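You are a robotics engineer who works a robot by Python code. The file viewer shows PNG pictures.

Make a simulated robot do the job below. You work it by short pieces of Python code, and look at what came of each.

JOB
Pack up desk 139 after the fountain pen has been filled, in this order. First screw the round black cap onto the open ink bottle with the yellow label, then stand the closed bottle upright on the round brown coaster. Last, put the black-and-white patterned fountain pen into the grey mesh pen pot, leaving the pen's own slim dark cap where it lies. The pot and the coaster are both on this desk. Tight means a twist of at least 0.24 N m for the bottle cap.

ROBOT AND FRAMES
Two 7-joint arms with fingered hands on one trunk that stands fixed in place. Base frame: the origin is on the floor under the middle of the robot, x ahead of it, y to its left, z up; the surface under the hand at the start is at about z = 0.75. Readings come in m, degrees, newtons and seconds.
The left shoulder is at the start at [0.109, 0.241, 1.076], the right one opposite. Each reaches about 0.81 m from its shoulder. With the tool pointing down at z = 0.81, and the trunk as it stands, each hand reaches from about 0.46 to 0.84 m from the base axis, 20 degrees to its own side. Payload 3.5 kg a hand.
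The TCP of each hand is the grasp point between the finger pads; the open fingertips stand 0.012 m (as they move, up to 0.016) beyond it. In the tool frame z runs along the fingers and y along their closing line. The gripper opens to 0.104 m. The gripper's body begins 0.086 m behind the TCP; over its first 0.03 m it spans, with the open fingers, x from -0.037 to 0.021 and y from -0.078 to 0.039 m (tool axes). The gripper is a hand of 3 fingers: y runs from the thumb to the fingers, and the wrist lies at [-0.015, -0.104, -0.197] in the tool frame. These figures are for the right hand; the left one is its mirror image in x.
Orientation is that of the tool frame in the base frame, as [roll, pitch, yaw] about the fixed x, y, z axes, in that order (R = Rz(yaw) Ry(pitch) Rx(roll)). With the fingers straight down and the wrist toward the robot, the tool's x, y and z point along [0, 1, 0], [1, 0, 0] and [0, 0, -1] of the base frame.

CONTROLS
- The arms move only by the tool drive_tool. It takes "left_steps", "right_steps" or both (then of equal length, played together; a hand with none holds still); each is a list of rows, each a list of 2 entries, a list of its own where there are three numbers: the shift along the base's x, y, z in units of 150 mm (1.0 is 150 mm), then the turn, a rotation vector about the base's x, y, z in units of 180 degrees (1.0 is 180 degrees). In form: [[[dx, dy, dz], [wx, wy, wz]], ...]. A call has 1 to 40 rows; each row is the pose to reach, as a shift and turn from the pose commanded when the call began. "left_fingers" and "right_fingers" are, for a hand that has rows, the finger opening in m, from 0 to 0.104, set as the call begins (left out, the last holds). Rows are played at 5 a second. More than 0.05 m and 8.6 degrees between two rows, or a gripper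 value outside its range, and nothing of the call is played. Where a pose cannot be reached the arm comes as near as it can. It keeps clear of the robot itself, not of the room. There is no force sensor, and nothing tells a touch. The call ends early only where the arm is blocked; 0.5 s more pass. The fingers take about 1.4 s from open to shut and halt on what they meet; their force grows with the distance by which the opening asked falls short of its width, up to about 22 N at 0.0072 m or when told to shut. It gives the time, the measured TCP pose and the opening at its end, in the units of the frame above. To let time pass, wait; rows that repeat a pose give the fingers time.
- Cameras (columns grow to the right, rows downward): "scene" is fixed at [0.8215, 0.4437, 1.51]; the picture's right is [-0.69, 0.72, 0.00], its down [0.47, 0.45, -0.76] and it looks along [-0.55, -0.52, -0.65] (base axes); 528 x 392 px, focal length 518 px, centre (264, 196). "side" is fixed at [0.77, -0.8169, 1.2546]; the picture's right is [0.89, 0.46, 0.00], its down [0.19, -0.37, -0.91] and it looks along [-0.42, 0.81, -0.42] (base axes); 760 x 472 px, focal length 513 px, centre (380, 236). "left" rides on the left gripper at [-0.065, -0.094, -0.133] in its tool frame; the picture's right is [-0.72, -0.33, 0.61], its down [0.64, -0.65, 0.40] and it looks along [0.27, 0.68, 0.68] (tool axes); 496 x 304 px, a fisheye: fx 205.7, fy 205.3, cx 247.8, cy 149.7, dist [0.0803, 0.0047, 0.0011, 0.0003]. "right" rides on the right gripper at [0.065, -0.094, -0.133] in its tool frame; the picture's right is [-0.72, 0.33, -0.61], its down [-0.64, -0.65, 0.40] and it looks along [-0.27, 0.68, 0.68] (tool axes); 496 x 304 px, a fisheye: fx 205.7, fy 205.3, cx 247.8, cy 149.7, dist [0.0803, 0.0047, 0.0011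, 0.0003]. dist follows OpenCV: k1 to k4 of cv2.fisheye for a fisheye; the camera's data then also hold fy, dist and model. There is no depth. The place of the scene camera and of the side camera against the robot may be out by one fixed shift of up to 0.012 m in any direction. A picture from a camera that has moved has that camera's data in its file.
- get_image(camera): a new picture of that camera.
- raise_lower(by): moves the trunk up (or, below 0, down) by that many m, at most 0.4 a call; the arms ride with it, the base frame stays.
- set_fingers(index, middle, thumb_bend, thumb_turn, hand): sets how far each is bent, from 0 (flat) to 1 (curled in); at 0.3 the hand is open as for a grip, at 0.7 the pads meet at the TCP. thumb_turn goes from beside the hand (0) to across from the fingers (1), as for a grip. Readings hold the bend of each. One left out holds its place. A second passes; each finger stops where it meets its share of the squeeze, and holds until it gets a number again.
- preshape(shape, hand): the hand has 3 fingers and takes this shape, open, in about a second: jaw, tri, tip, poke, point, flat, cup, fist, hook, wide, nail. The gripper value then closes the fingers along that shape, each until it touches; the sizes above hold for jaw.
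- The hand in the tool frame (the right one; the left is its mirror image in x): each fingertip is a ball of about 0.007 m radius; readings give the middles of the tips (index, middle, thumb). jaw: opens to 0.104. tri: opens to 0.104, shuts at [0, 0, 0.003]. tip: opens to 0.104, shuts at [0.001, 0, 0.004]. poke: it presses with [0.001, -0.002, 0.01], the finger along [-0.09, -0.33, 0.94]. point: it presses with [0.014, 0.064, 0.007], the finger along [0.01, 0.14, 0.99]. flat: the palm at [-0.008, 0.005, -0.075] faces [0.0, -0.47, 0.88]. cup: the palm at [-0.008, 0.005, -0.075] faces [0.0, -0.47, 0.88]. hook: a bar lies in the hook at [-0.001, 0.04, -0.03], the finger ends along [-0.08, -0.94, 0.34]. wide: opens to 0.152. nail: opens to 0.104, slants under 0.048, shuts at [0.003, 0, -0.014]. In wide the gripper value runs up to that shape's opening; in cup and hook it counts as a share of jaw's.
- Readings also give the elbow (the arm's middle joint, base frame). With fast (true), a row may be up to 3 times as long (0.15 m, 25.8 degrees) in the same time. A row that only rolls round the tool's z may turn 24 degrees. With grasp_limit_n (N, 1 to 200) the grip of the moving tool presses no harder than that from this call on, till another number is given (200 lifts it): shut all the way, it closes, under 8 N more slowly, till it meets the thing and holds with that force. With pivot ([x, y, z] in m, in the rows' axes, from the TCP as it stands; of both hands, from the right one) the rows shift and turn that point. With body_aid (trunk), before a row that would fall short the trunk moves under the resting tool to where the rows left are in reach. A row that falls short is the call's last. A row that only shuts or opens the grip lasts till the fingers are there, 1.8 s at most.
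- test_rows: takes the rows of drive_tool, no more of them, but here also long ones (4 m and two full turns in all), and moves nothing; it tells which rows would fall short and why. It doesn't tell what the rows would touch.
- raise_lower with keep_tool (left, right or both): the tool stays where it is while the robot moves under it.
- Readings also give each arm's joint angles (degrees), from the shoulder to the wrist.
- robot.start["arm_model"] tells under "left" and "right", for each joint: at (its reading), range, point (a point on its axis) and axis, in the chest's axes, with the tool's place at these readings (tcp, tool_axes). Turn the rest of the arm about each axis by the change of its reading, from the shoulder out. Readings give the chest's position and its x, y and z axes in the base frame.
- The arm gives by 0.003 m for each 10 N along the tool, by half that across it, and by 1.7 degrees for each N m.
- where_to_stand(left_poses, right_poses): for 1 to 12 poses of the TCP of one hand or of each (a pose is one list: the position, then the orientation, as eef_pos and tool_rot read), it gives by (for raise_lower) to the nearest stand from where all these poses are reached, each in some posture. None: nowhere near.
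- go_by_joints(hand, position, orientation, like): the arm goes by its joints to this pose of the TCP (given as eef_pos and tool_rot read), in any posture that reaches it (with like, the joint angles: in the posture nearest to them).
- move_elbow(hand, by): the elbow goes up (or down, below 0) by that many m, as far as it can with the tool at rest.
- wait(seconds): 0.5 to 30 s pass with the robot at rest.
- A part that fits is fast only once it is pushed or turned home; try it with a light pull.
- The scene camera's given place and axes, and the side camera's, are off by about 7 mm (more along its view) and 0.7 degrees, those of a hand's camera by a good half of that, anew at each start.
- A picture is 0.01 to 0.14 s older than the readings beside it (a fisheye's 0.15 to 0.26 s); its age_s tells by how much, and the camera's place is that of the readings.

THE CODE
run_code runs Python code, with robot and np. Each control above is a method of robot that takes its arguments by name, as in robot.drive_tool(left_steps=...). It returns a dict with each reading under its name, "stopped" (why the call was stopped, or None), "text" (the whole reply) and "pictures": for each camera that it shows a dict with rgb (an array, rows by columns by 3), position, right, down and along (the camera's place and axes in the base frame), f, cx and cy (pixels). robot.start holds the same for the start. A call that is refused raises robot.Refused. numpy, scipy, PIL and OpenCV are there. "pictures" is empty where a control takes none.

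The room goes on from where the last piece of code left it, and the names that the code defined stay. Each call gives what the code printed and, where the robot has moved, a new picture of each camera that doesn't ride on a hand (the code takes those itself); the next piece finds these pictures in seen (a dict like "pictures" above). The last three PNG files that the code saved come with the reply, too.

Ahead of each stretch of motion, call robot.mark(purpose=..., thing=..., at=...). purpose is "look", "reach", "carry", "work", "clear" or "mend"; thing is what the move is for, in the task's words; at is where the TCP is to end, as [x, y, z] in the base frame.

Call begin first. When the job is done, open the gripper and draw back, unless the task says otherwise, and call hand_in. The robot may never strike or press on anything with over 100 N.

Request:
begin()

```text
The code runs in /workdir/runs/start0.
clock: 0.0
left_eef_pos: [0.5424, 0.1673, 1.0754]
left_tool_rot: [179.9, 0.0, 90.0]
left_width: 0.1035
left_shape: jaw
left_bend: [0.3, 0.3, 0.3, 0.97]
left_fingertips: [[-0.0059, 0.0571, 0.0032], [0.0109, 0.0589, 0.0043], [-0.0007, -0.06, 0.0018]]
left_joint angles: [103.4, 32.9, -48.1, 108.3, 63.5, -115.2, 57.5]
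left_elbow: [0.3709, 0.3888, 1.0902]
right_eef_pos: [0.5114, -0.2873, 1.1506]
right_tool_rot: [-180.0, 0.0, 90.0]
right_width: 0.1035
right_shape: jaw
right_bend: [0.3, 0.3, 0.3, 0.97]
right_fingertips: [[0.0056, 0.0584, 0.0032], [-0.0106, 0.0598, 0.0047], [0.0, -0.0593, 0.0022]]
right_joint angles: [115.2, 49.8, -46.7, 102.6, -102.6, 115.1, -136.4]
right_elbow: [0.3107, -0.4563, 1.1364]
trunk travel left (down, up): [-0.175, 0.579]
chest position: [0.0895, -0.0002, 1.0809]
chest axes: [[0.9685, -0.0002, -0.2489], [0.0002, 1.0, 0.0], [0.2489, 0.0, 0.9685]]
at 0 s; pictures: scene, side
```

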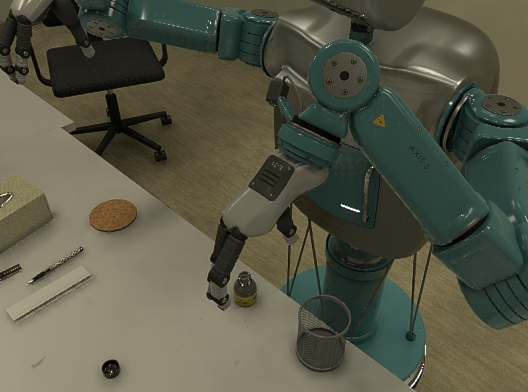

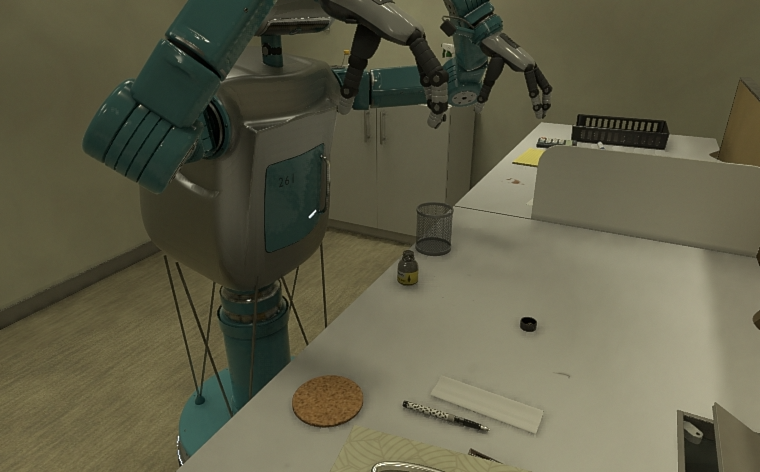

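```python
import numpy as np, cv2
from PIL import Image
print(robot.start.keys())
print(robot.start['arm_model'])
P={}
for c in ['scene','side','left','right']:
    r=robot.get_image(camera=c)
    P[c]=r['pictures'][c]
    print(c,{k:v for k,v in P[c].items() if k!='rgb'})
def save(p,name,s=2,box=None):
    im=Image.fromarray(p['rgb'] if isinstance(p,dict) else p)
    if box: im=im.crop(box)
    im=im.resize((int(im.width*s),int(im.height*s)),Image.LANCZOS)
    im.save(name)
save(P['scene'],'scene.png',3)
save(P['left'],'left.png',3)
save(P['right'],'right.png',3)
```

```text
dict_keys(['stopped', 'text', 'clock', 'left_eef_pos', 'left_tool_rot', 'left_width', 'left_shape', 'left_bend', 'left_fingertips', 'left_joint angles', 'left_elbow', 'right_eef_pos', 'right_tool_rot', 'right_width', 'right_shape', 'right_bend', 'right_fingertips', 'right_joint angles', 'right_elbow', 'trunk travel left (down, up)', 'chest position', 'chest axes', 'pictures', 'arm_model'])
{'left': {'at': [103.43, 32.94, -48.11, 108.26, 63.51, -115.17, 57.53], 'range': [[-66.0, 170.0], [-23.0, 147.0], [-147.0, 147.0], [2.0, 144.0], [-164.0, 164.0], [-115.0, 115.0], [-172.0, 172.0]], 'point': [[0.02, 0.1735, 0.0], [0.02, 0.2405, 0.0], [0.0939, 0.2897, 0.0176], [0.2731, 0.3865, 0.0802], [0.2949, 0.3277, 0.1496], [0.2894, 0.1831, 0.2717], [0.3324, 0.1832, 0.2374]], 'axis': [[0.0, -1.0, 0.0], [-0.2323, 0.0, 0.9727], [-0.8163, -0.5437, -0.1949], [0.526, -0.5604, -0.6398], [0.0292, 0.7637, -0.6449], [-0.5262, -0.5368, -0.6595], [-0.7816, -0.0002, 0.6238]], 'slides': [False, False, False, False, False, False, False], 'tcp': [0.4396, 0.1681, 0.1066], 'tool_axes': [[-0.0002, 1.0, 0.0001], [0.9686, 0.0001, 0.2488], [0.2488, 0.0002, -0.9686]]}, 'right': {'at': [115.2, 49.82, -46.7, 102.59, -102.59, 115.05, -136.39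], 'range': [[-66.0, 170.0], [-23.0, 147.0], [-147.0, 147.0], [2.0, 144.0], [-164.0, 164.0], [-115.0, 115.0], [-172.0, 172.0]], 'point': [[0.02, -0.1735, 0.0], [0.02, -0.2405, 0.0], [0.0728, -0.3097, 0.0249], [0.2021, -0.4575, 0.1075], [0.2268, -0.4203, 0.1898], [0.2417, -0.302, 0.3368], [0.2847, -0.302, 0.3025]], 'axis': [[0.0, -1.0, 0.0], [0.4258, 0.0, -0.9048], [0.5838, -0.764, 0.2747], [-0.784, -0.4425, 0.4353], [0.0787, 0.6247, 0.7769], [-0.4299, 0.7244, -0.5389], [0.7815, -0.0004, -0.6239]], 'slides': [False, False, False, False, False, False, False], 'tcp': [0.3919, -0.287, 0.1718], 'tool_axes': [[0.0006, 1.0, 0.0002], [0.9686, -0.0006, 0.2486], [0.2486, 0.0, -0.9686]]}}
scene {'position': array([0.8215, 0.4437, 1.51  ]), 'right': array([-0.6888,  0.7249,  0.    ]), 'down': array([ 0.4744,  0.4508, -0.7562]), 'along': array([-0.5482, -0.5209, -0.6544]), 'f': 518.5, 'cx': 264.0, 'cy': 196.0, 'age_s': 0.042}
side {'position': array([ 0.77  , -0.8169,  1.2546]), 'right': array([0.8872, 0.4614, 0.    ]), 'down': array([ 0.1927, -0.3706, -0.9086]), 'along': array([-0.4193,  0.8061, -0.4177]), 'f': 513.1, 'cx': 380.0, 'cy': 236.0, 'age_s': 0.024}
left {'position': array([0.4463, 0.1014, 1.2091]), 'right': array([-0.3265, -0.7191, -0.6134]), 'down': array([-0.6535,  0.6406, -0.4031]), 'along': array([ 0.6828,  0.2693, -0.6791]), 'f': 205.7, 'cx': 247.8, 'cy': 149.7, 'fy': 205.3, 'dist': array([0.0803, 0.0047, 0.0011, 0.0003]), 'model': 'fisheye', 'age_s': 0.187}
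right {'position': array([ 0.4174, -0.2219,  1.2817]), 'right': array([ 0.3252, -0.7193,  0.6138]), 'down': array([-0.6523, -0.6406, -0.4051]), 'along': array([ 0.6847, -0.2686, -0.6776]), 'f': 205.7, 'cx': 247.8, 'cy': 149.7, 'fy': 205.3, 'dist': array([0.0803, 0.0047, 0.0011, 0.0003]), 'model': 'fisheye', 'age_s': 0.233}
at 0 s; pictures: scene.png, left.png, right.png
```

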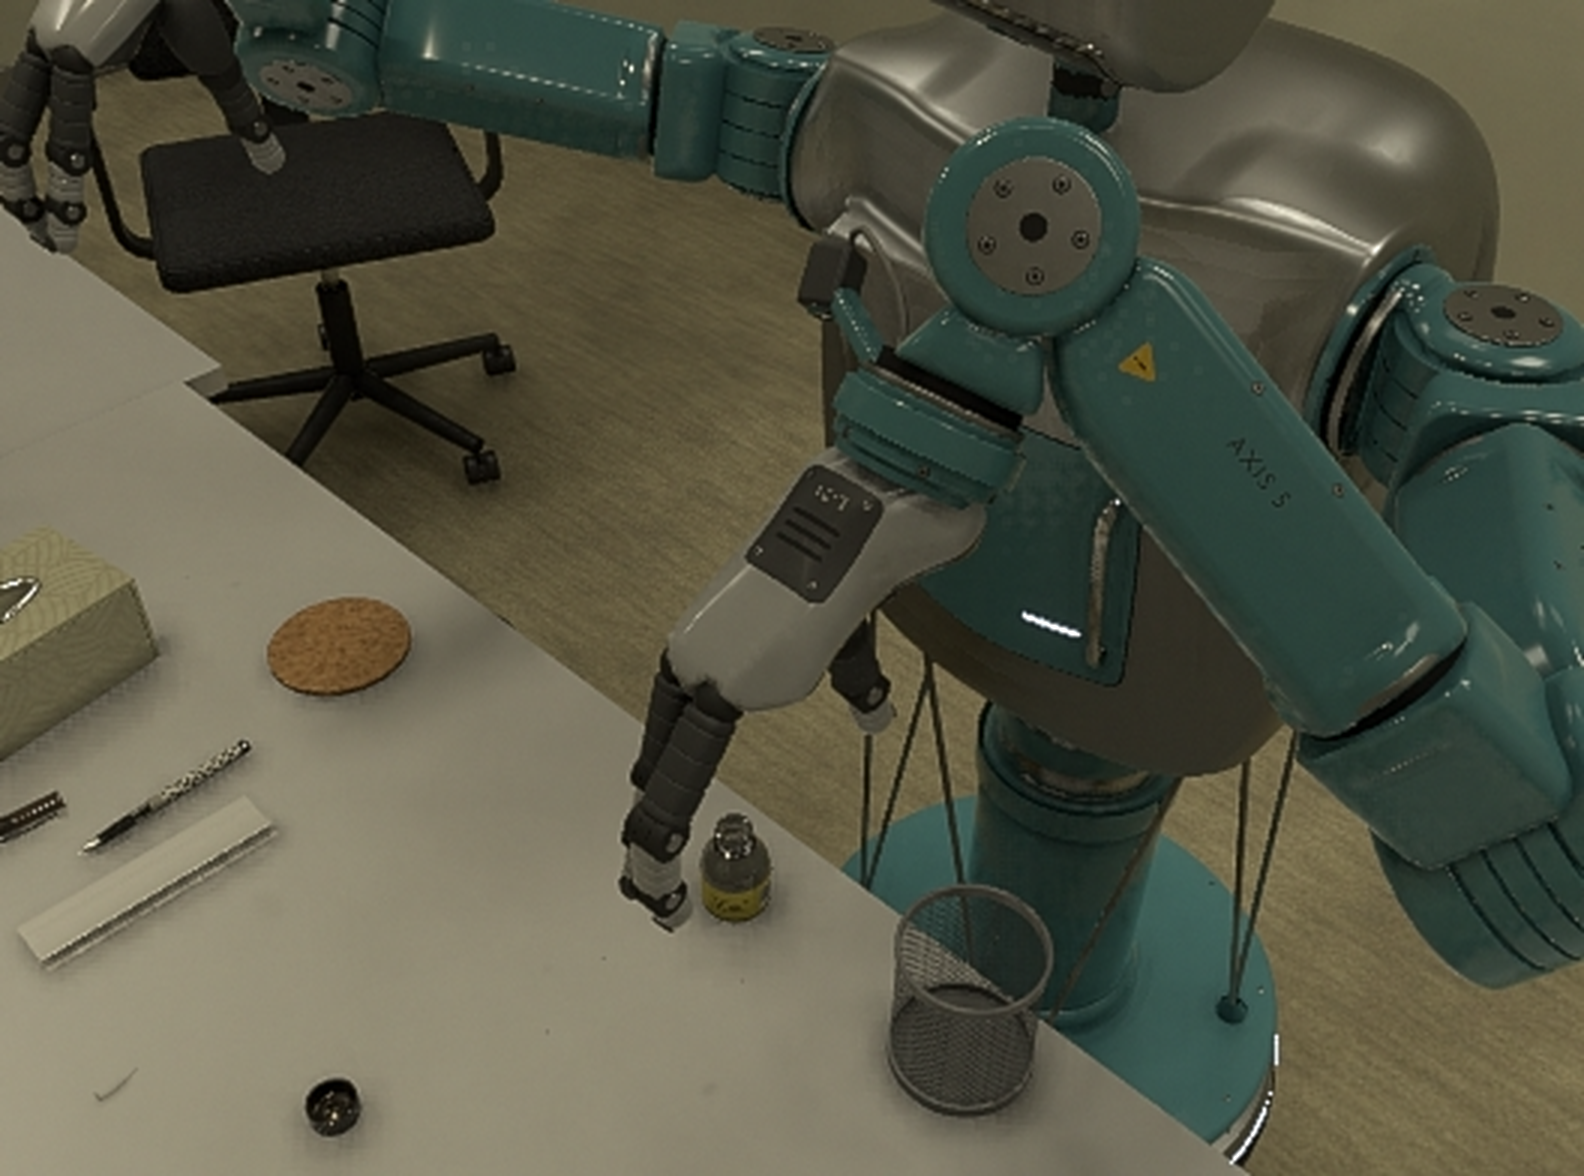

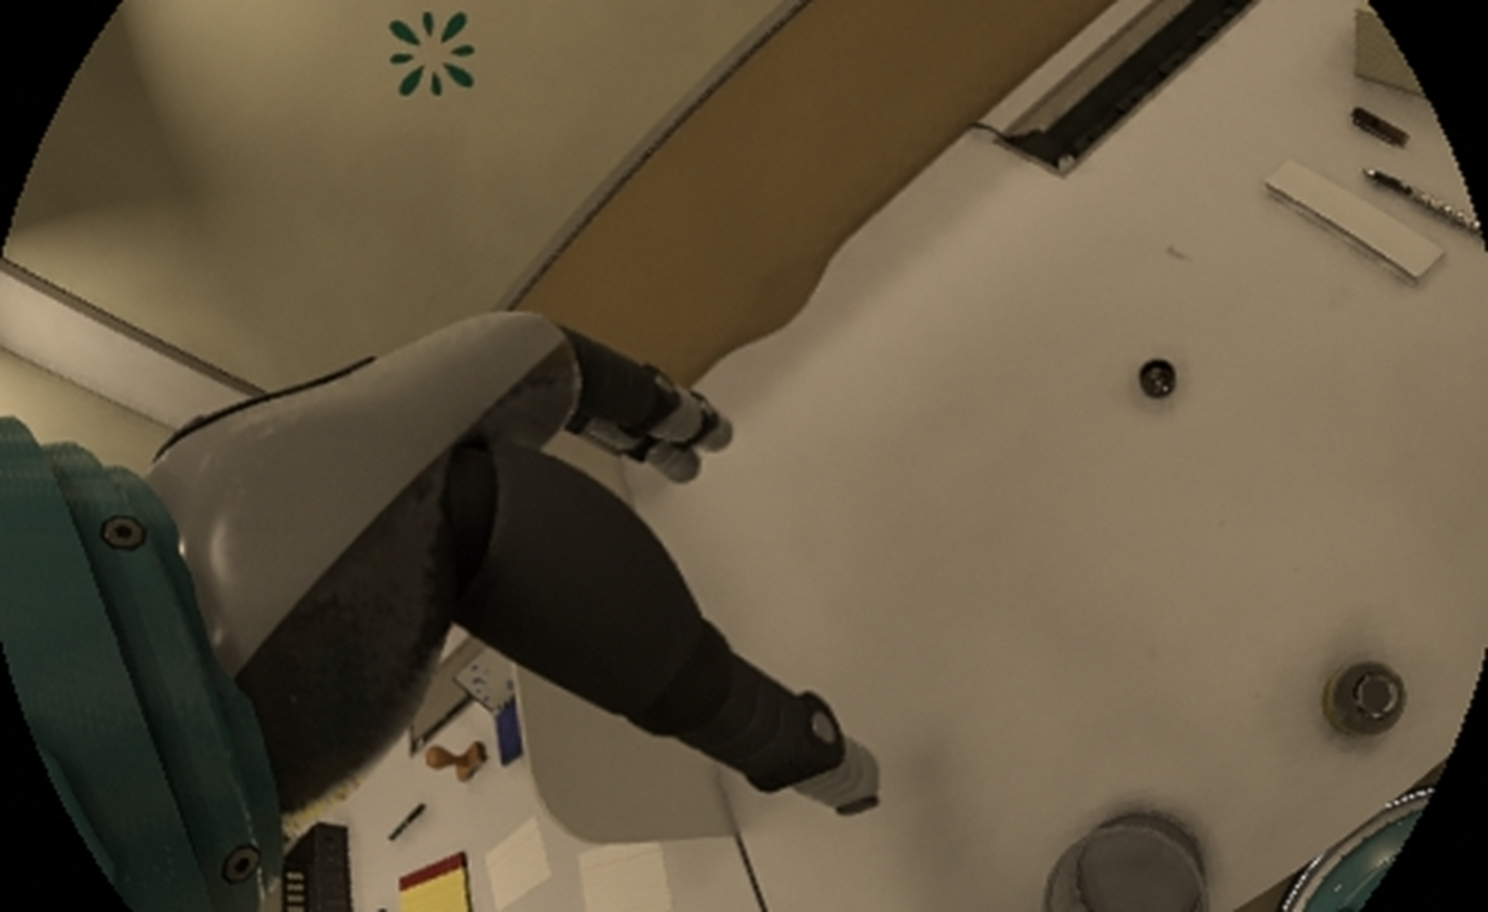

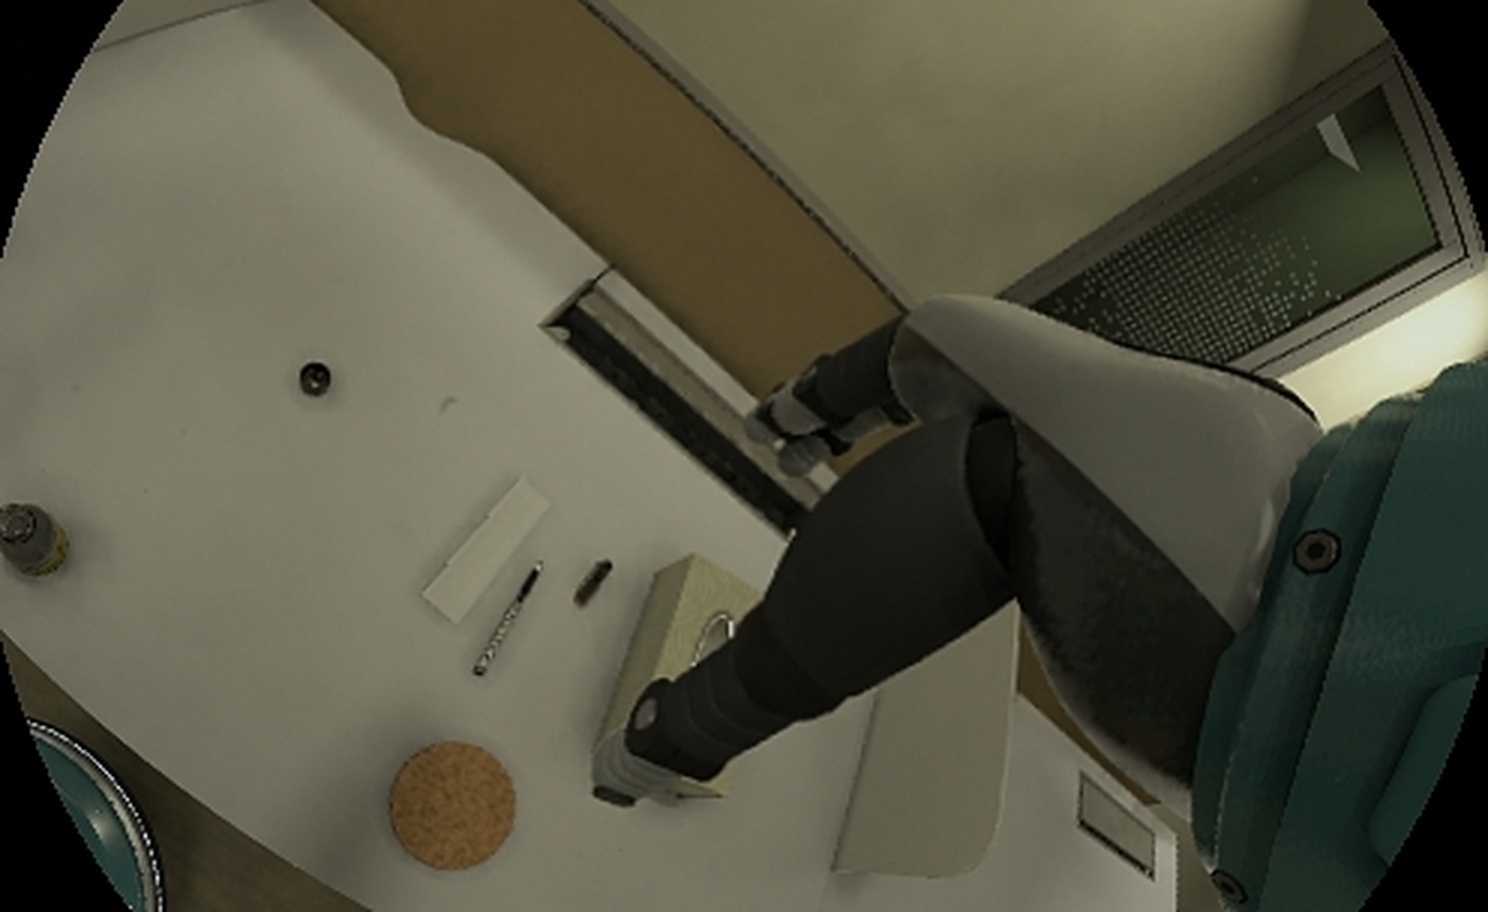

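```python
def crop(p,c,h,s):
    im=Image.fromarray(p['rgb']).crop((c[0]-h,c[1]-h,c[0]+h,c[1]+h))
    return im.resize((2*h*s,2*h*s),Image.BICUBIC)
def mosaic(ims,name,cols=None):
    cols=cols or len(ims)
    w=max(i.width for i in ims);h=max(i.height for i in ims)
    rows=(len(ims)+cols-1)//cols
    M=Image.new('RGB',(w*cols,h*rows))
    for k,i in enumerate(ims): M.paste(i,((k%cols)*w,(k//cols)*h))
    M.save(name)
def avg(c,n=6):
    ps=[robot.get_image(camera=c)['pictures'][c] for _ in range(n)]
    p=dict(ps[-1]); p['rgb']=np.mean([q['rgb'].astype(float) for q in ps],0).round().astype(np.uint8)
    return p
def br(p,g=0.6):
    q=dict(p); q['rgb']=(255*(p['rgb']/255.)**g).astype(np.uint8); return q
for c in P: P[c]=avg(c)
mosaic([crop(br(P['scene']),(111,369),20,12),crop(br(P['side']),(528,324),20,12),crop(br(P['left']),(386,126),20,12),crop(br(P['right']),(105,126),20,12)],'cap.png',2)
mosaic([crop(br(P['scene']),(245,290),25,12),crop(br(P['side']),(408,268),25,12),crop(br(P['left']),(455,233),25,12),crop(br(P['right']),(15,180),25,12)],'bottle.png',2)
save(P['side'],'side.png',2.2)
```

```text
at 0 s; pictures: cap.png, bottle.png, side.png
```

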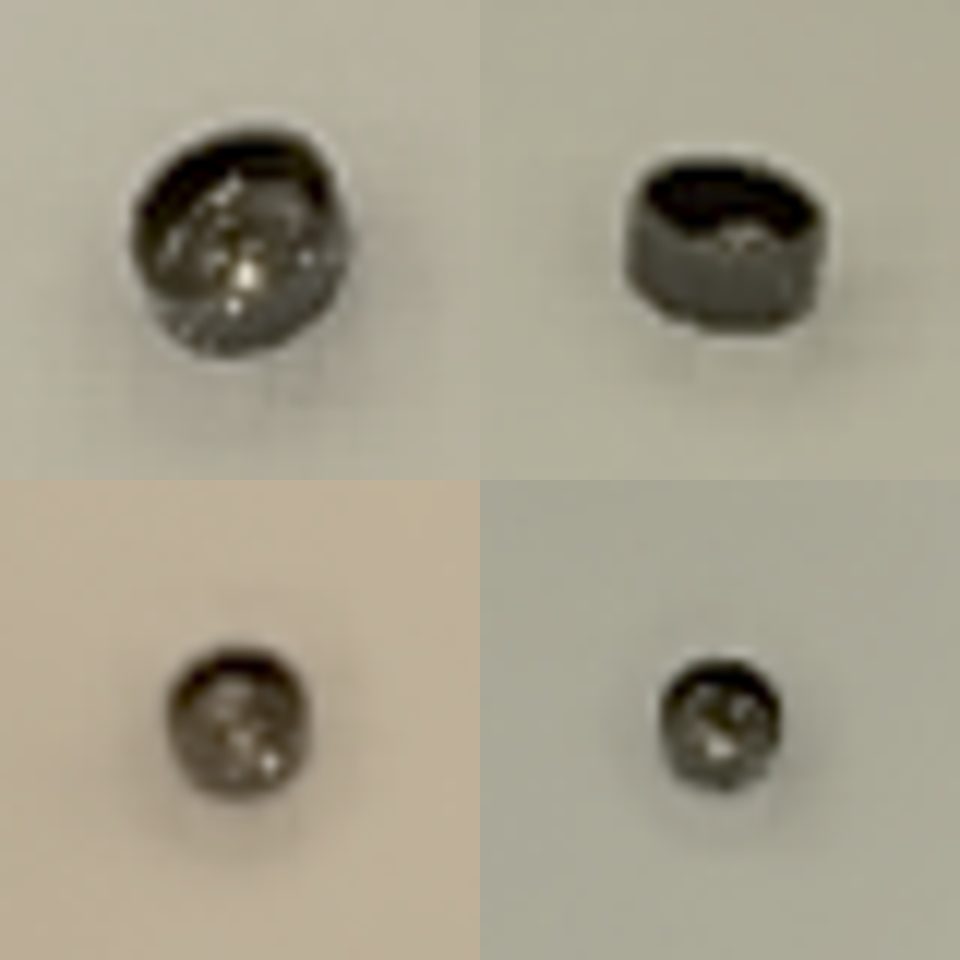

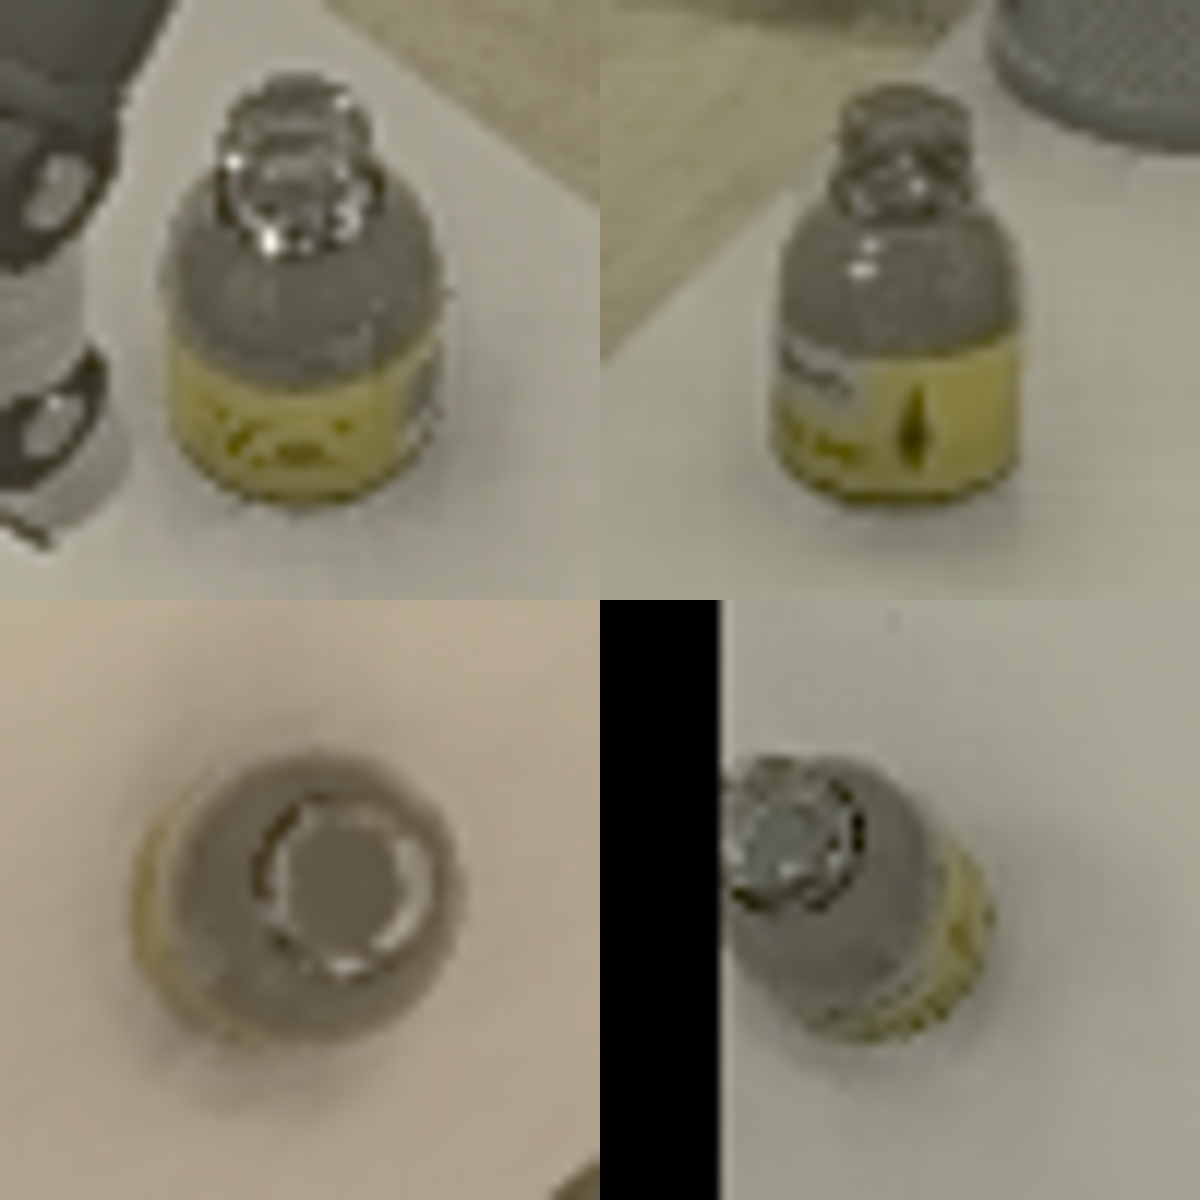

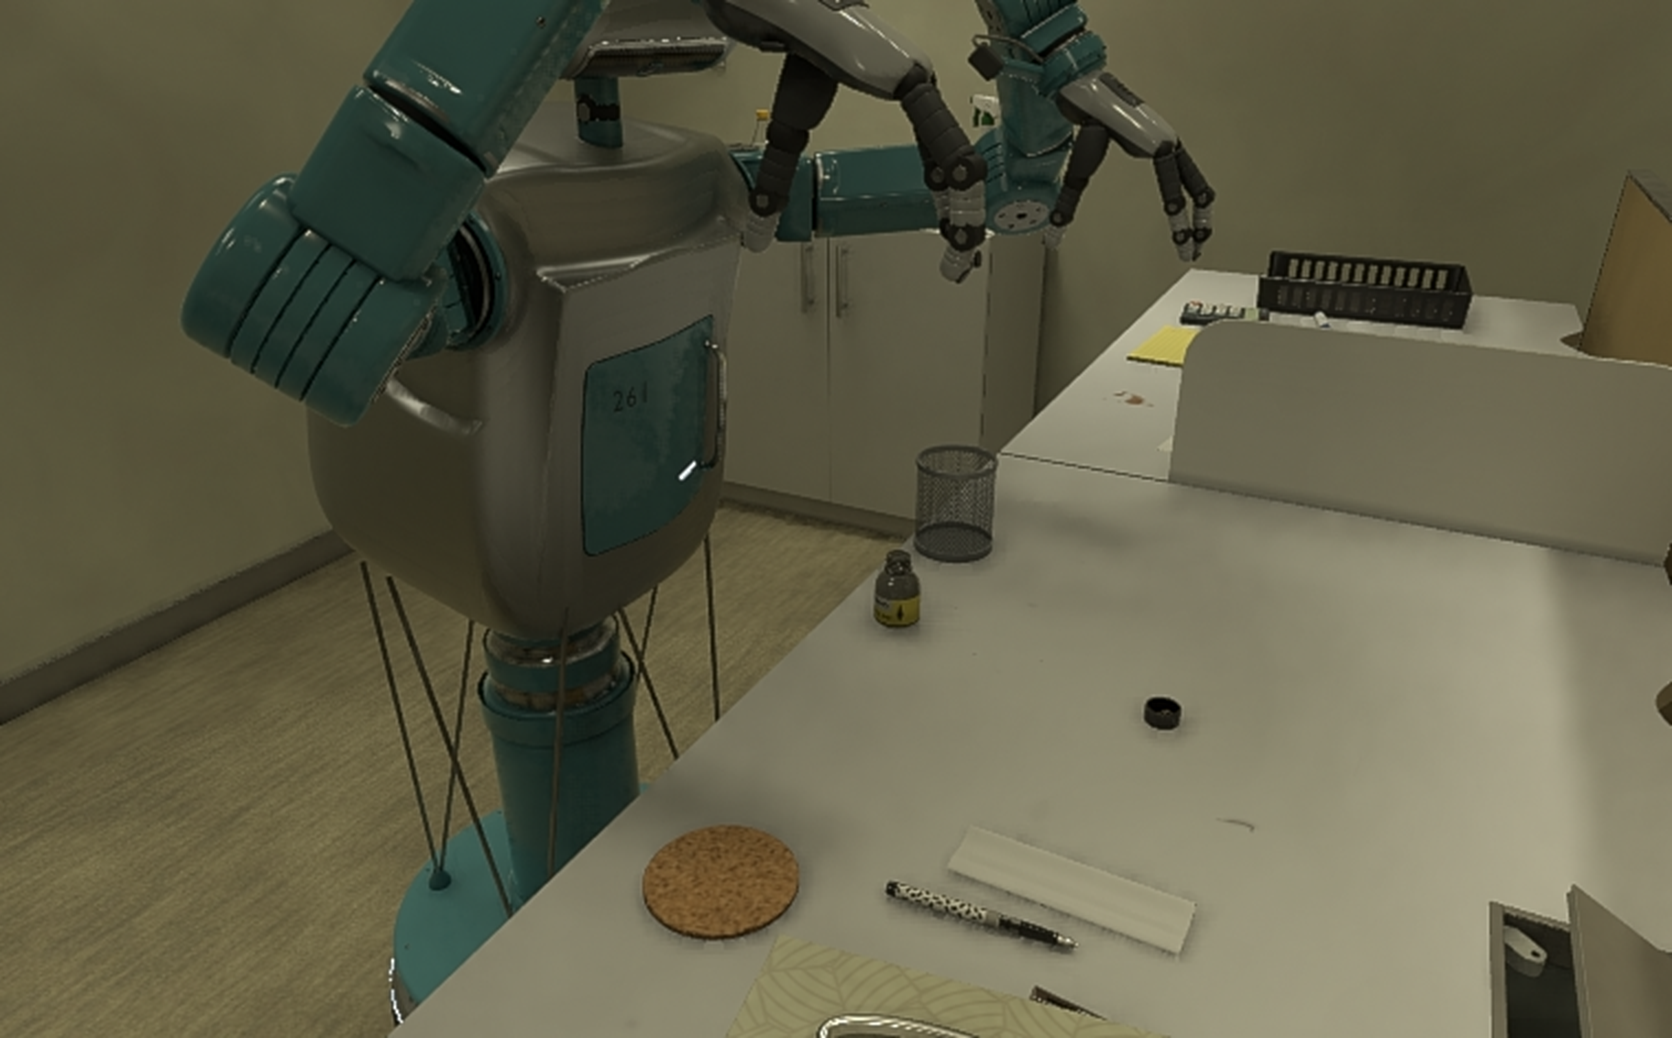

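```python
from scipy.spatial.transform import Rotation as Rot
from scipy.optimize import least_squares
def camR(p):
    R=np.array([p['right'],p['down'],p['along']],float).T
    U,_,Vt=np.linalg.svd(R); return U@Vt
def ray(p,uv):
    R=camR(p)
    x=(uv[0]-p['cx'])/p['f']; y=(uv[1]-p['cy'])/p.get('fy',p['f'])
    if p.get('model')=='fisheye':
        td=np.hypot(x,y); t=td; k=p['dist']
        for _ in range(20):
            f=t*(1+k[0]*t**2+k[1]*t**4+k[2]*t**6+k[3]*t**8)-td
            df=1+3*k[0]*t**2+5*k[1]*t**4+7*k[2]*t**6+9*k[3]*t**8
            t-=f/df
        d=np.array([np.sin(t)*x/max(td,1e-12),np.sin(t)*y/max(td,1e-12),np.cos(t)])
    else:
        d=np.array([x,y,1.]); d/=np.linalg.norm(d)
    return np.array(p['position'],float),R@d
def proj(p,X):
    X=np.atleast_2d(X); c=(X-p['position'])@camR(p)
    if p.get('model')=='fisheye':
        r=np.hypot(c[:,0],c[:,1]); t=np.arctan2(r,c[:,2]); k=p['dist']
        td=t*(1+k[0]*t**2+k[1]*t**4+k[2]*t**6+k[3]*t**8)
        x=td*c[:,0]/np.maximum(r,1e-12); y=td*c[:,1]/np.maximum(r,1e-12)
    else: x=c[:,0]/c[:,2]; y=c[:,1]/c[:,2]
    return np.stack([p['cx']+p['f']*x,p['cy']+p.get('fy',p['f'])*y],1)
def onz(p,uv,z):
    o,d=ray(p,uv); return o+d*(z-o[2])/d[2]
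def tri(obs):
    A=np.zeros((3,3));b=np.zeros(3)
    for p,uv in obs:
        o,d=ray(p,uv); M=np.eye(3)-np.outer(d,d); A+=M;b+=M@o
    X=np.linalg.solve(A,b)
    return X,[np.round(proj(p,X)[0]-uv,1) for p,uv in obs]
np.set_printoptions(precision=4,suppress=True,linewidth=160)
O={'cap':{'scene':(91+240/12,349+242/12),'side':(508+246/12,304+246/12),'left':(366+238/12,106+243/12),'right':(85+241/12,106+245/12)},
'mouth':{'scene':(220+296/12,265+135/12),'side':(383+305/12,243+118/12),'left':(430+350/12,208+282/12),'right':(-10+183/12,155+225/12)},
'coaster':{'scene':(339/3,645/3),'side':(721/2.2,880/2.2),'right':(452/3,805/3)},
'penend':{'scene':(248/3,746/3),'side':(887/2.2,888/2.2),'right':(478/3,673/3)},
'nib':{'scene':(82/3,853/3),'side':(1079/2.2,946/2.2),'right':(542/3,562/3),'left':(1364/3,173/3)},
'pottop':{'scene':(974/3,948/3),'side':(957/2.2,461/2.2)},
'potbot':{'scene':(962/3,1047/3),'side':(953/2.2,540/2.2),'left':(1140/3,875/3)},
}
for n,o in O.items():
    print(n,*tri([(P[c],uv) for c,uv in o.items()]))
    for c,uv in o.items(): print('    ',c,onz(P[c],uv,{'cap':.757,'mouth':.815,'pottop':.85}.get(n,.753)))
```

```text
cap [ 0.661  -0.045   0.7523] [array([ 2.2, -2.1]), array([ 3.2, -1.2]), array([-0.7,  1.7]), array([1.8, 1.5])]
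     scene [ 0.6667 -0.0414  0.757 ]
     side [ 0.658  -0.0583  0.757 ]
     left [ 0.6609 -0.0477  0.757 ]
     right [ 0.6585 -0.0401  0.757 ]
mouth [0.4078 0.0082 0.8071] [array([ 1.9, -1.4]), array([ 2., -1.]), array([-1.6,  0. ]), array([1.8, 2.6])]
     scene [0.4169 0.0129 0.815 ]
     side [ 0.4126 -0.0119  0.815 ]
     left [0.407 0.008 0.815]
     right [0.4089 0.0111 0.815 ]
coaster [ 0.448  -0.3538  0.7446] [array([2.6, 0.5]), array([ 1.1, -0.6]), array([ 2.4, -0. ])]
     scene [ 0.4551 -0.3503  0.753 ]
     side [ 0.4526 -0.3631  0.753 ]
     right [ 0.4447 -0.3467  0.753 ]
penend [ 0.5483 -0.3137  0.747 ] [array([ 2., -0.]), array([ 2.4, -0.1]), array([1.3, 0.7])]
     scene [ 0.5533 -0.3106  0.753 ]
     side [ 0.548  -0.3214  0.753 ]
     right [ 0.5465 -0.3091  0.753 ]
nib [ 0.668  -0.3088  0.7507] [array([ 2.3, -1.9]), array([ 1. , -0.5]), array([2. , 0.7]), array([-2.1,  1.6])]
     scene [ 0.6737 -0.3053  0.753 ]
     side [ 0.6676 -0.3126  0.753 ]
     right [ 0.665  -0.3026  0.753 ]
     left [ 0.6658 -0.3146  0.753 ]
pottop [0.3948 0.1723 0.8336] [array([ 0.9, -1.7]), array([1.1, 0.9])]
     scene [0.4085 0.1797 0.85  ]
     side [0.4055 0.1373 0.85  ]
potbot [0.3947 0.174  0.7446] [array([ 1.7, -2.1]), array([1.4, 1. ]), array([ 0.1, -0.4])]
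     scene [0.4044 0.1775 0.753 ]
     side [0.3962 0.1611 0.753 ]
     left [0.3951 0.1733 0.753 ]
at 0 s; pictures: none, as the robot has not moved
```

```python
from PIL import ImageDraw
S=robot.start
def TR(S,h): return np.array(S[h+'_eef_pos']),Rot.from_euler('xyz',S[h+'_tool_rot'],degrees=True).as_matrix()
def tips(S,h):
    t,R=TR(S,h); return t+np.array(S[h+'_fingertips'])@R.T
def over(p,c,h,s,pts=(),balls=(),g=0.6,lines=()):
    c=(int(c[0]),int(c[1]))
    im=crop(br(p,g),c,h,s); d=ImageDraw.Draw(im)
    f=lambda uv:((uv[0]-c[0]+h)*s,(uv[1]-c[1]+h)*s)
    for X in pts:
        u,v=f(proj(p,X)[0]); d.ellipse((u-2,v-2,u+2,v+2),fill='red')
    for X,r in balls:
        o=np.array(p['position']); a=X-o; a/=np.linalg.norm(a); e1=np.cross(a,[0.3,0.5,.8]); e1/=np.linalg.norm(e1); e2=np.cross(a,e1)
        th=np.linspace(0,2*np.pi,40)
        d.line([f(q) for q in proj(p,X+r*(np.outer(np.cos(th),e1)+np.outer(np.sin(th),e2)))],fill='red')
    for L in lines:
        d.line([f(q) for q in proj(p,L)],fill='lime')
    return im
ims=[]
for c,h in [('left','left'),('right','right'),('scene','left'),('side','left'),('side','right'),('scene','right')]:
    T=tips(S,h)
    for X in [T[:2].mean(0),T[2]]:
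        uv=proj(P[c],X)[0]; print(c,h,uv)
        ims.append(over(P[c],uv,20,10,balls=[(t,.007) for t in T]))
mosaic(ims,'tips.png',4)
```

```text
left left [233.3577 148.2521]
left left [282.6495 253.0595]
right right [262.8692 148.1193]
right right [213.8228 255.4631]
scene left [220.437  293.0307]
scene left [291.5316 233.3032]
side left [545.8896 109.6352]
side left [483.066  103.5291]
side right [441.3775 110.2349]
side right [348.0319  99.3275]
scene right [18.3524 76.2379]
scene right [89.7897 49.7168]
at 0 s; pictures: tips.png
```

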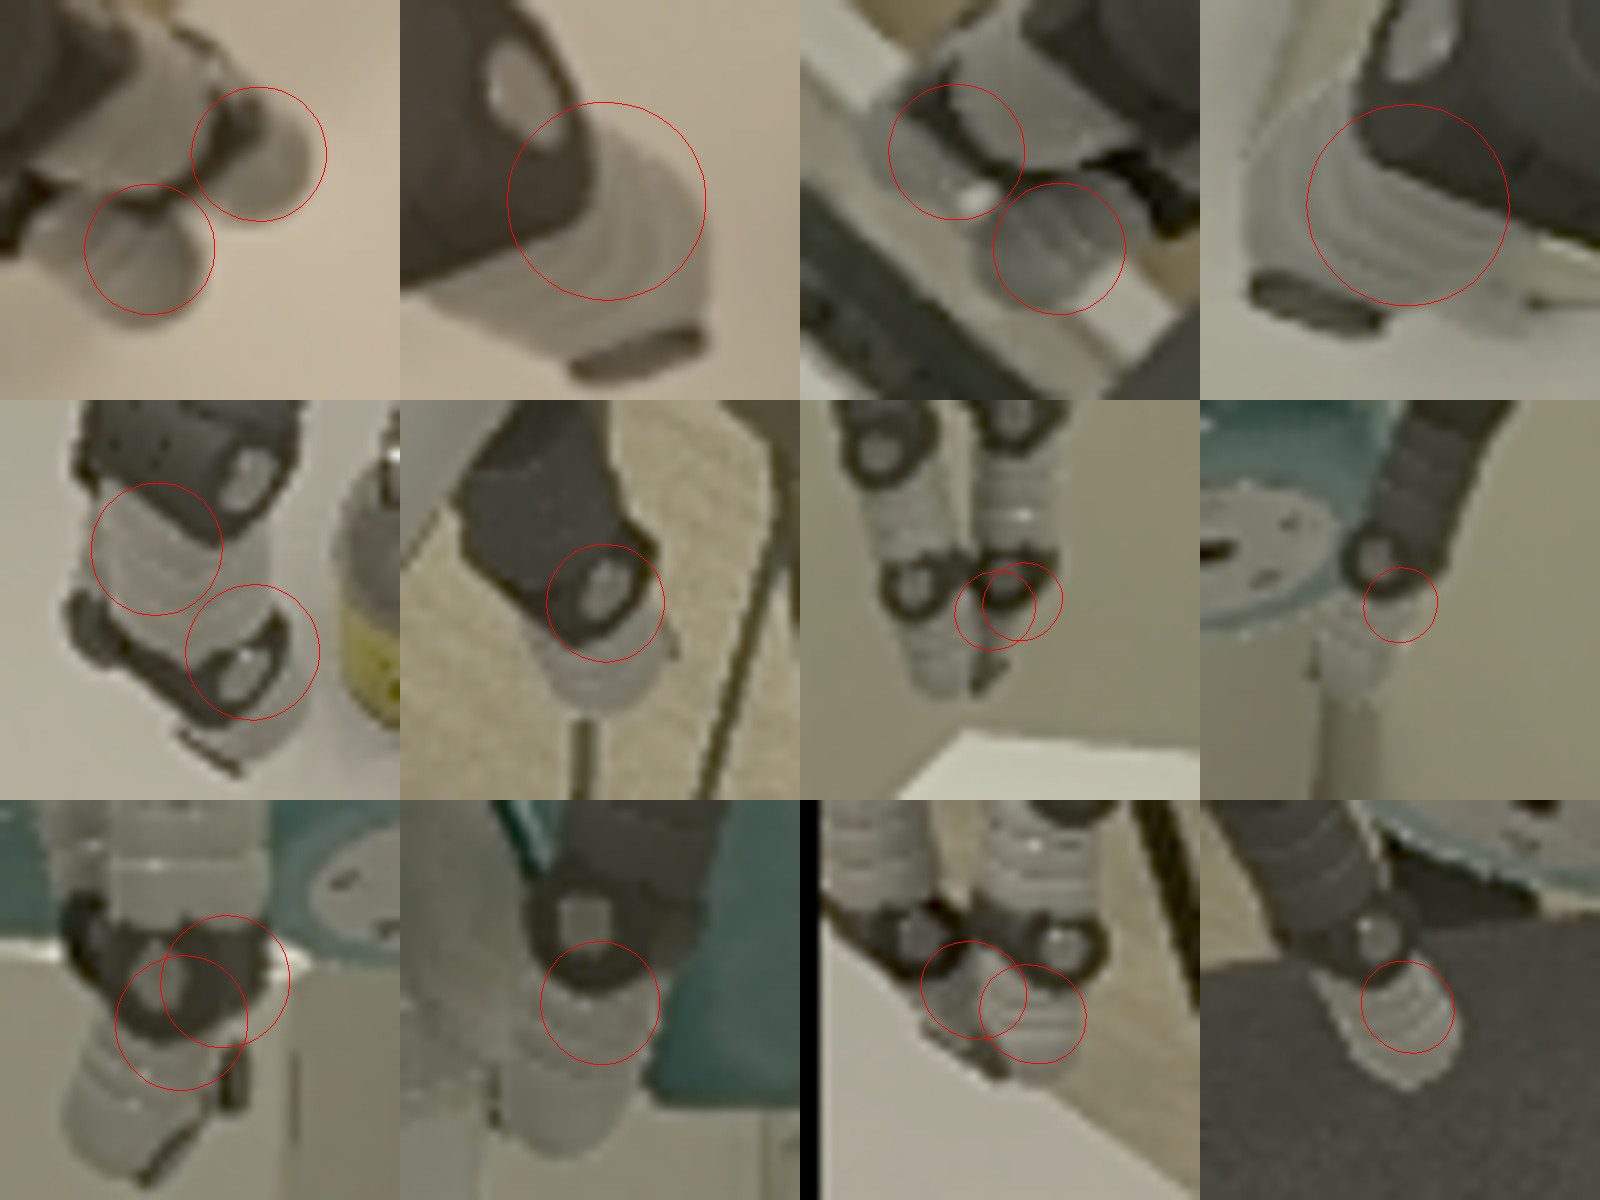

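```python
TL=tips(S,'left');TRt=tips(S,'right')
pl=proj(P['left'],TL);pr=proj(P['right'],TRt)
known=[('left',TL[0],pl[0]+[-1.1,0.3],.5),('left',TL[1],pl[1]+[-1.2,1.4],.5),('right',TRt[0],pr[0]+[-2.1,0],.5),('right',TRt[1],pr[1]+[-2.1,0],.5),
('scene',TL[2],(291.0,238.7),.8),('scene',TL[1],(224.3,303),1.2),('scene',TRt[2],(90.2,53),.8),('scene',TRt[0],(21.5,80),1.2),
('side',TL[2],(478.2,109.3),.8),('side',TL[0],(539.5,115),.8),('side',TRt[2],(344,109),.8),('side',TRt[1],(433.8,121.5),.8)]
O.update({'t1':{'scene':(19/3,932/3),'side':(1196/2.2,904/2.2),'left':(1289/3,160/3),'right':(550/3,503/3)}})
O.pop('t1')
mosaic([crop(br(P['scene']),(50,285),55,7),crop(br(P['side']),(475,410),77,5),crop(br(P['left']),(445,62),48,8),crop(br(P['right']),(170,190),48,8)],'pen.png',2)
```

```text
at 0 s; pictures: pen.png
```

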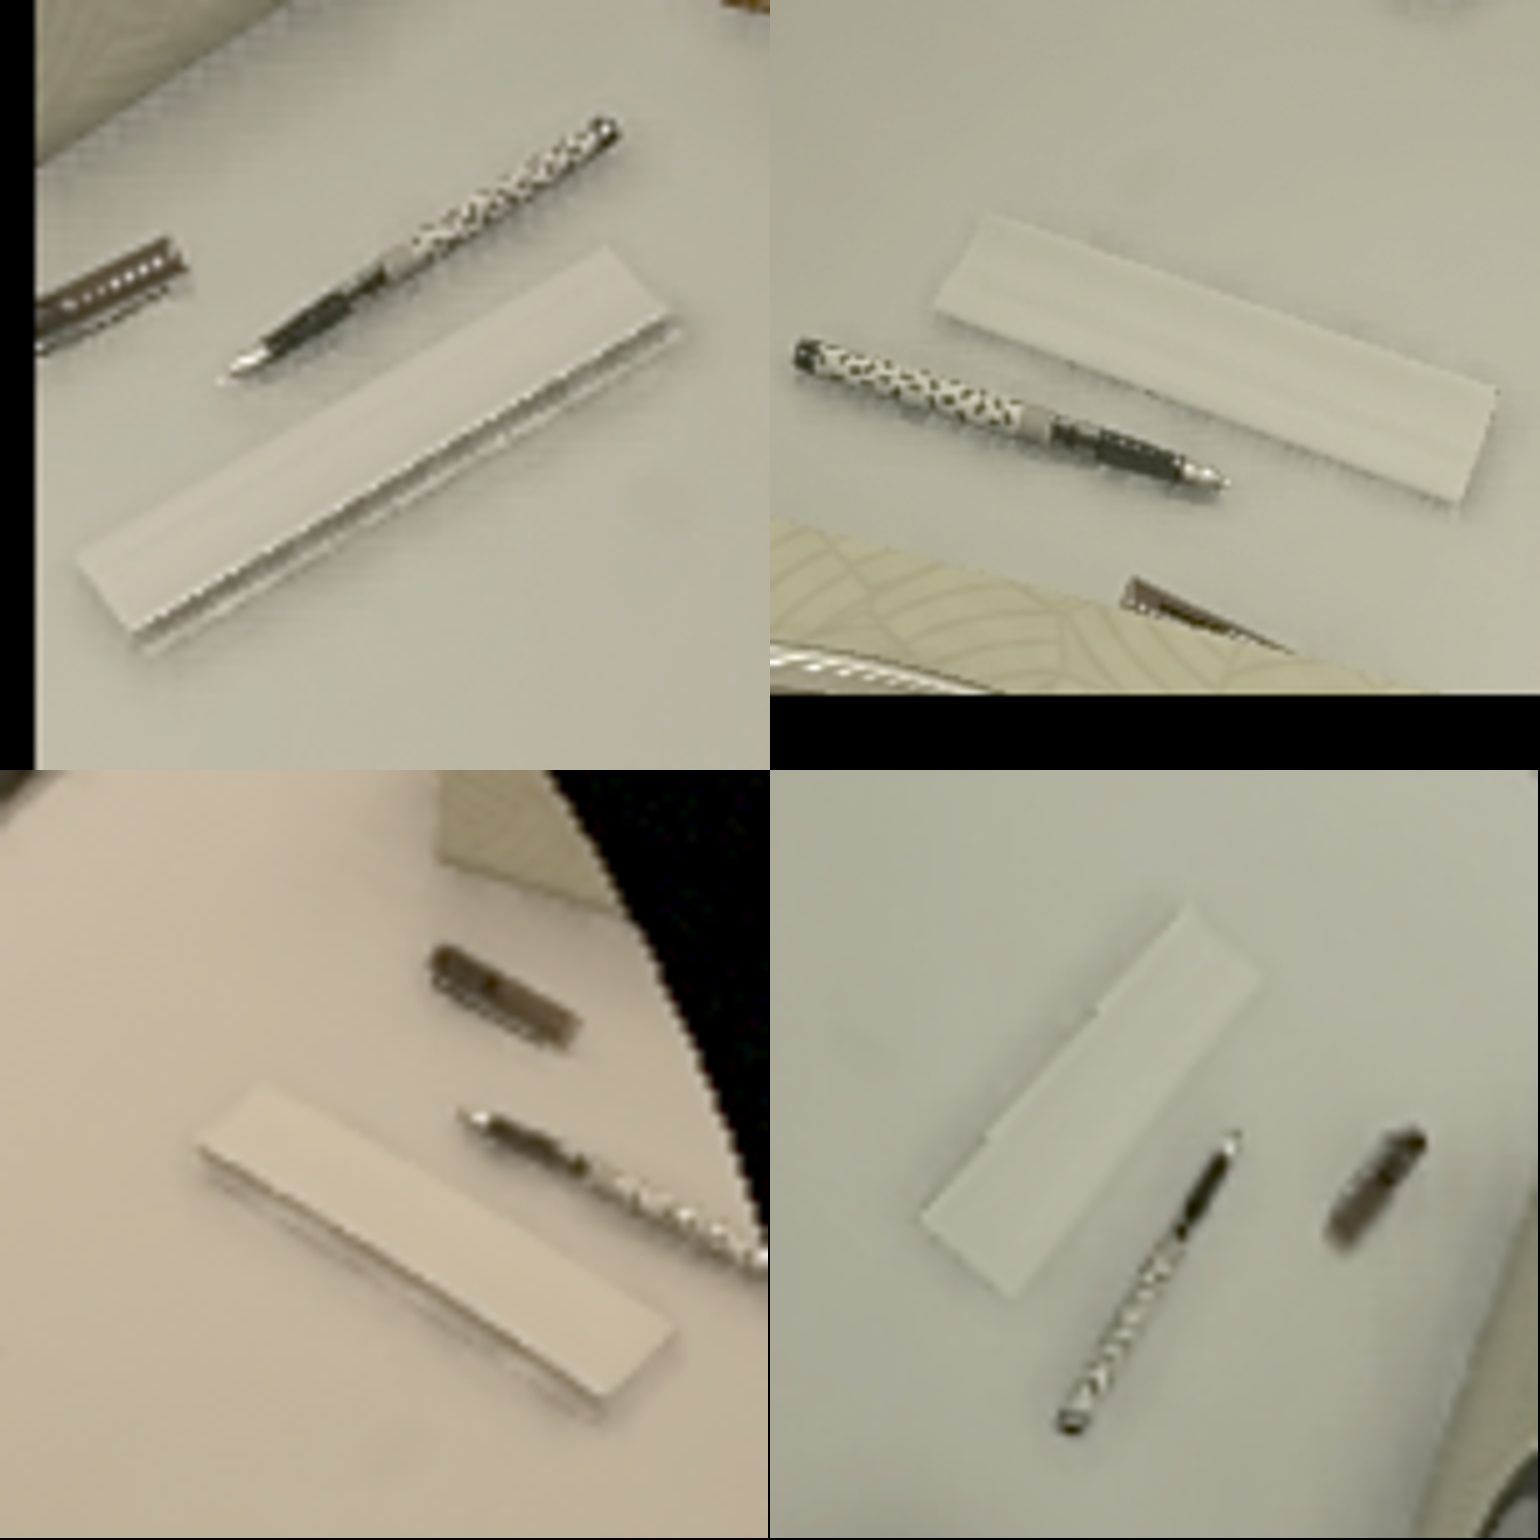

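```python
sc=lambda u,v:(-5+u/7,230+v/7)
sd=lambda u,v:(398+(u-770)/5,333+v/5)
lf=lambda u,v:(397+u/8,14+(v-770)/8)
rt=lambda u,v:(122+(u-770)/8,142+(v-770)/8)
O.update({
't1':{'scene':sc(607,246),'side':sd(932,305),'left':lf(677,1325),'right':rt(1010,1300)},
't2':{'scene':sc(672,312),'side':sd(988,213),'left':lf(603,1396),'right':rt(920,1217)},
't3':{'scene':sc(133,632),'side':sd(1497,390),'left':lf(197,1142),'right':rt(1191,903)},
't4':{'scene':sc(75,560),'side':sd(1458,503),'left':lf(258,1080),'right':rt(1263,972)},
'penend':{'scene':sc(607,130),'side':sd(806,356),'right':rt(1071,1423)},
'band':{'scene':sc(385,268),'side':sd(1050,430),'left':lf(588,1168),'right':rt(1178,1240)},
'nib':{'scene':sc(222,380),'side':sd(1229,485),'left':lf(460,1112),'right':rt(1240,1131)},
'slot':{'side':(1491/2.2,902/2.2),'left':(1063/3,177/3),'right':(540/3,325/3)},
})
cams=['scene','side','left','right']
def corr(p,d):
    # d: shift and turn in the camera's own axes
    q=dict(p); R=camR(p); q['position']=np.array(p['position'])+R@d[:3]
    R2=R@Rot.from_rotvec(d[3:6]).as_matrix(); q['right'],q['down'],q['along']=R2.T
    return q
names=list(O)
X0=np.array([tri([(P[c],uv) for c,uv in O[n].items()])[0] for n in names])
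def res(x):
    D=x[:24].reshape(4,6); sh=x[24:27]; X=x[27:].reshape(-1,3); r=[]
    Q={c:corr(P[c],D[i]) for i,c in enumerate(cams)}
    for i,c in enumerate(cams):
        if i<2:
            r+=list((D[i,:3]-camR(P[c]).T@sh)/np.array([.004,.004,.007]))+list(D[i,3:]/np.radians(.5))
        else: r+=list(D[i,:3]/np.array([.002,.002,.004]))+list(D[i,3:]/np.radians(.3))
    r+=list(sh/.006)
    for c,Xk,uv,s in known: r+=list((proj(Q[c],Xk)[0]-uv)/s)
    for j,n in enumerate(names):
        for c,uv in O[n].items(): r+=list((proj(Q[c],X[j])[0]-uv)/(1.2 if 'pot' in n else .5))
    return np.array(r)
sol=least_squares(res,np.r_[np.zeros(27),X0.ravel()],x_scale=.01)
D={c:sol.x[6*i:6*i+6] for i,c in enumerate(cams)}
Q={c:corr(P[c],D[c]) for c in cams}
print(sol.cost,D,sol.x[24:27])
XW=dict(zip(names,sol.x[27:].reshape(-1,3)))
for n in names: print(n,XW[n],[np.round(proj(Q[c],XW[n])[0]-uv,1) for c,uv in O[n].items()])
for c,Xk,uv,s in known: print(c,proj(Q[c],Xk)[0]-uv)
```

```text
26.934485703773912 {'scene': array([-0.0041, -0.0064, -0.0027, -0.0004,  0.0073, -0.0065]), 'side': array([ 0.0015, -0.0085, -0.0067,  0.001 ,  0.0043,  0.0069]), 'left': array([ 0.0019, -0.002 ,  0.0045, -0.0061, -0.0046,  0.0068]), 'right': array([ 0.0014,  0.0003,  0.    ,  0.0014,  0.0042, -0.0026])} [ 0.0017 -0.0018  0.0072]
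cap [ 0.6613 -0.043   0.7562] [array([ 0.2, -0.1]), array([0.1, 0. ]), array([-0.1, -0. ]), array([0.2, 0. ])]
mouth [0.4096 0.0101 0.8138] [array([-0.1,  0.3]), array([0.2, 0.4]), array([ 0.6, -0.3]), array([-0.8, -0.3])]
coaster [ 0.448  -0.3517  0.752 ] [array([0.5, 0.2]), array([-0.1, -0.1]), array([ 0.7, -0.2])]
penend [ 0.5501 -0.312   0.7543] [array([-0.2,  0.2]), array([-0.2, -0.1]), array([-0.1,  0.1])]
nib [ 0.6686 -0.3056  0.7541] [array([ 0.6, -0.3]), array([-0.2,  0.3]), array([-0.8, -0.5]), array([ 0.1, -0.2])]
pottop [0.3979 0.176  0.8452] [array([-0.1,  0.1]), array([-0.2, -0.2])]
potbot [0.3977 0.1766 0.7554] [array([-0.3, -0.3]), array([0.1, 0.4]), array([-0.5,  0.4])]
t1 [ 0.573  -0.2754  0.7526] [array([-0.2,  0. ]), array([-0.2, -0.2]), array([-0.1,  0.5]), array([ 0.5, -0.2])]
t2 [ 0.575  -0.2371  0.7578] [array([-0., -0.]), array([-0.3, -0.1]), array([-0.5,  0.2]), array([ 0.4, -0.1])]
t3 [ 0.7245 -0.2433  0.7578] [array([ 0.1, -0.1]), array([-0.3,  0.2]), array([-0.7, -0.4]), array([-0.2, -0. ])]
t4 [ 0.7237 -0.2809  0.7516] [array([-0.2, -0.2]), array([ 0.6, -0.2]), array([0.6, 0.7]), array([-0. ,  0.5])]
band [ 0.621  -0.3087  0.7556] [array([-0.4,  0.3]), array([ 0.2, -0.2]), array([0.8, 0.3]), array([0. , 0.1])]
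slot [ 0.8885 -0.1503  0.7516] [array([ 0.1, -0. ]), array([ 0.2, -0. ]), array([-0.2,  0.1])]
left [0.0011 0.3295]
left [ 0.0184 -0.5551]
right [-0.1168  0.0541]
right [-0.0957  0.0897]
scene [-0.2426 -0.3014]
scene [0.5148 0.2887]
scene [-0.5504 -0.5222]
scene [-0.38    0.0191]
side [ 0.1762 -0.4994]
side [-0.3112  0.2353]
side [-0.0062 -0.2499]
side [0.1997 0.4491]
at 0 s; pictures: none, as the robot has not moved
```

```python
def circ(c,r,z,n=48):
    th=np.linspace(0,2*np.pi,n); return np.stack([c[0]+r*np.cos(th),c[1]+r*np.sin(th),np.full(n,z)],1)
B=np.array([0.4096,0.0101]); C=np.array([0.6613,-0.043]); Z0=0.750
bl=[circ(B,.020,Z0+.003),circ(B,.020,Z0+.027),circ(B,.0105,.8138),circ(B,.012,.801)]
cl=[circ(C,.0142,Z0),circ(C,.0142,Z0+.013)]
mosaic([over(Q[c],proj(Q[c],[*B,.78])[0],22,12,lines=bl) for c in cams],'bottle.png',2)
mosaic([over(Q[c],proj(Q[c],[*C,.756])[0],15,16,lines=cl) for c in cams],'cap.png',2)
```

```text
at 0 s; pictures: bottle.png, cap.png
```

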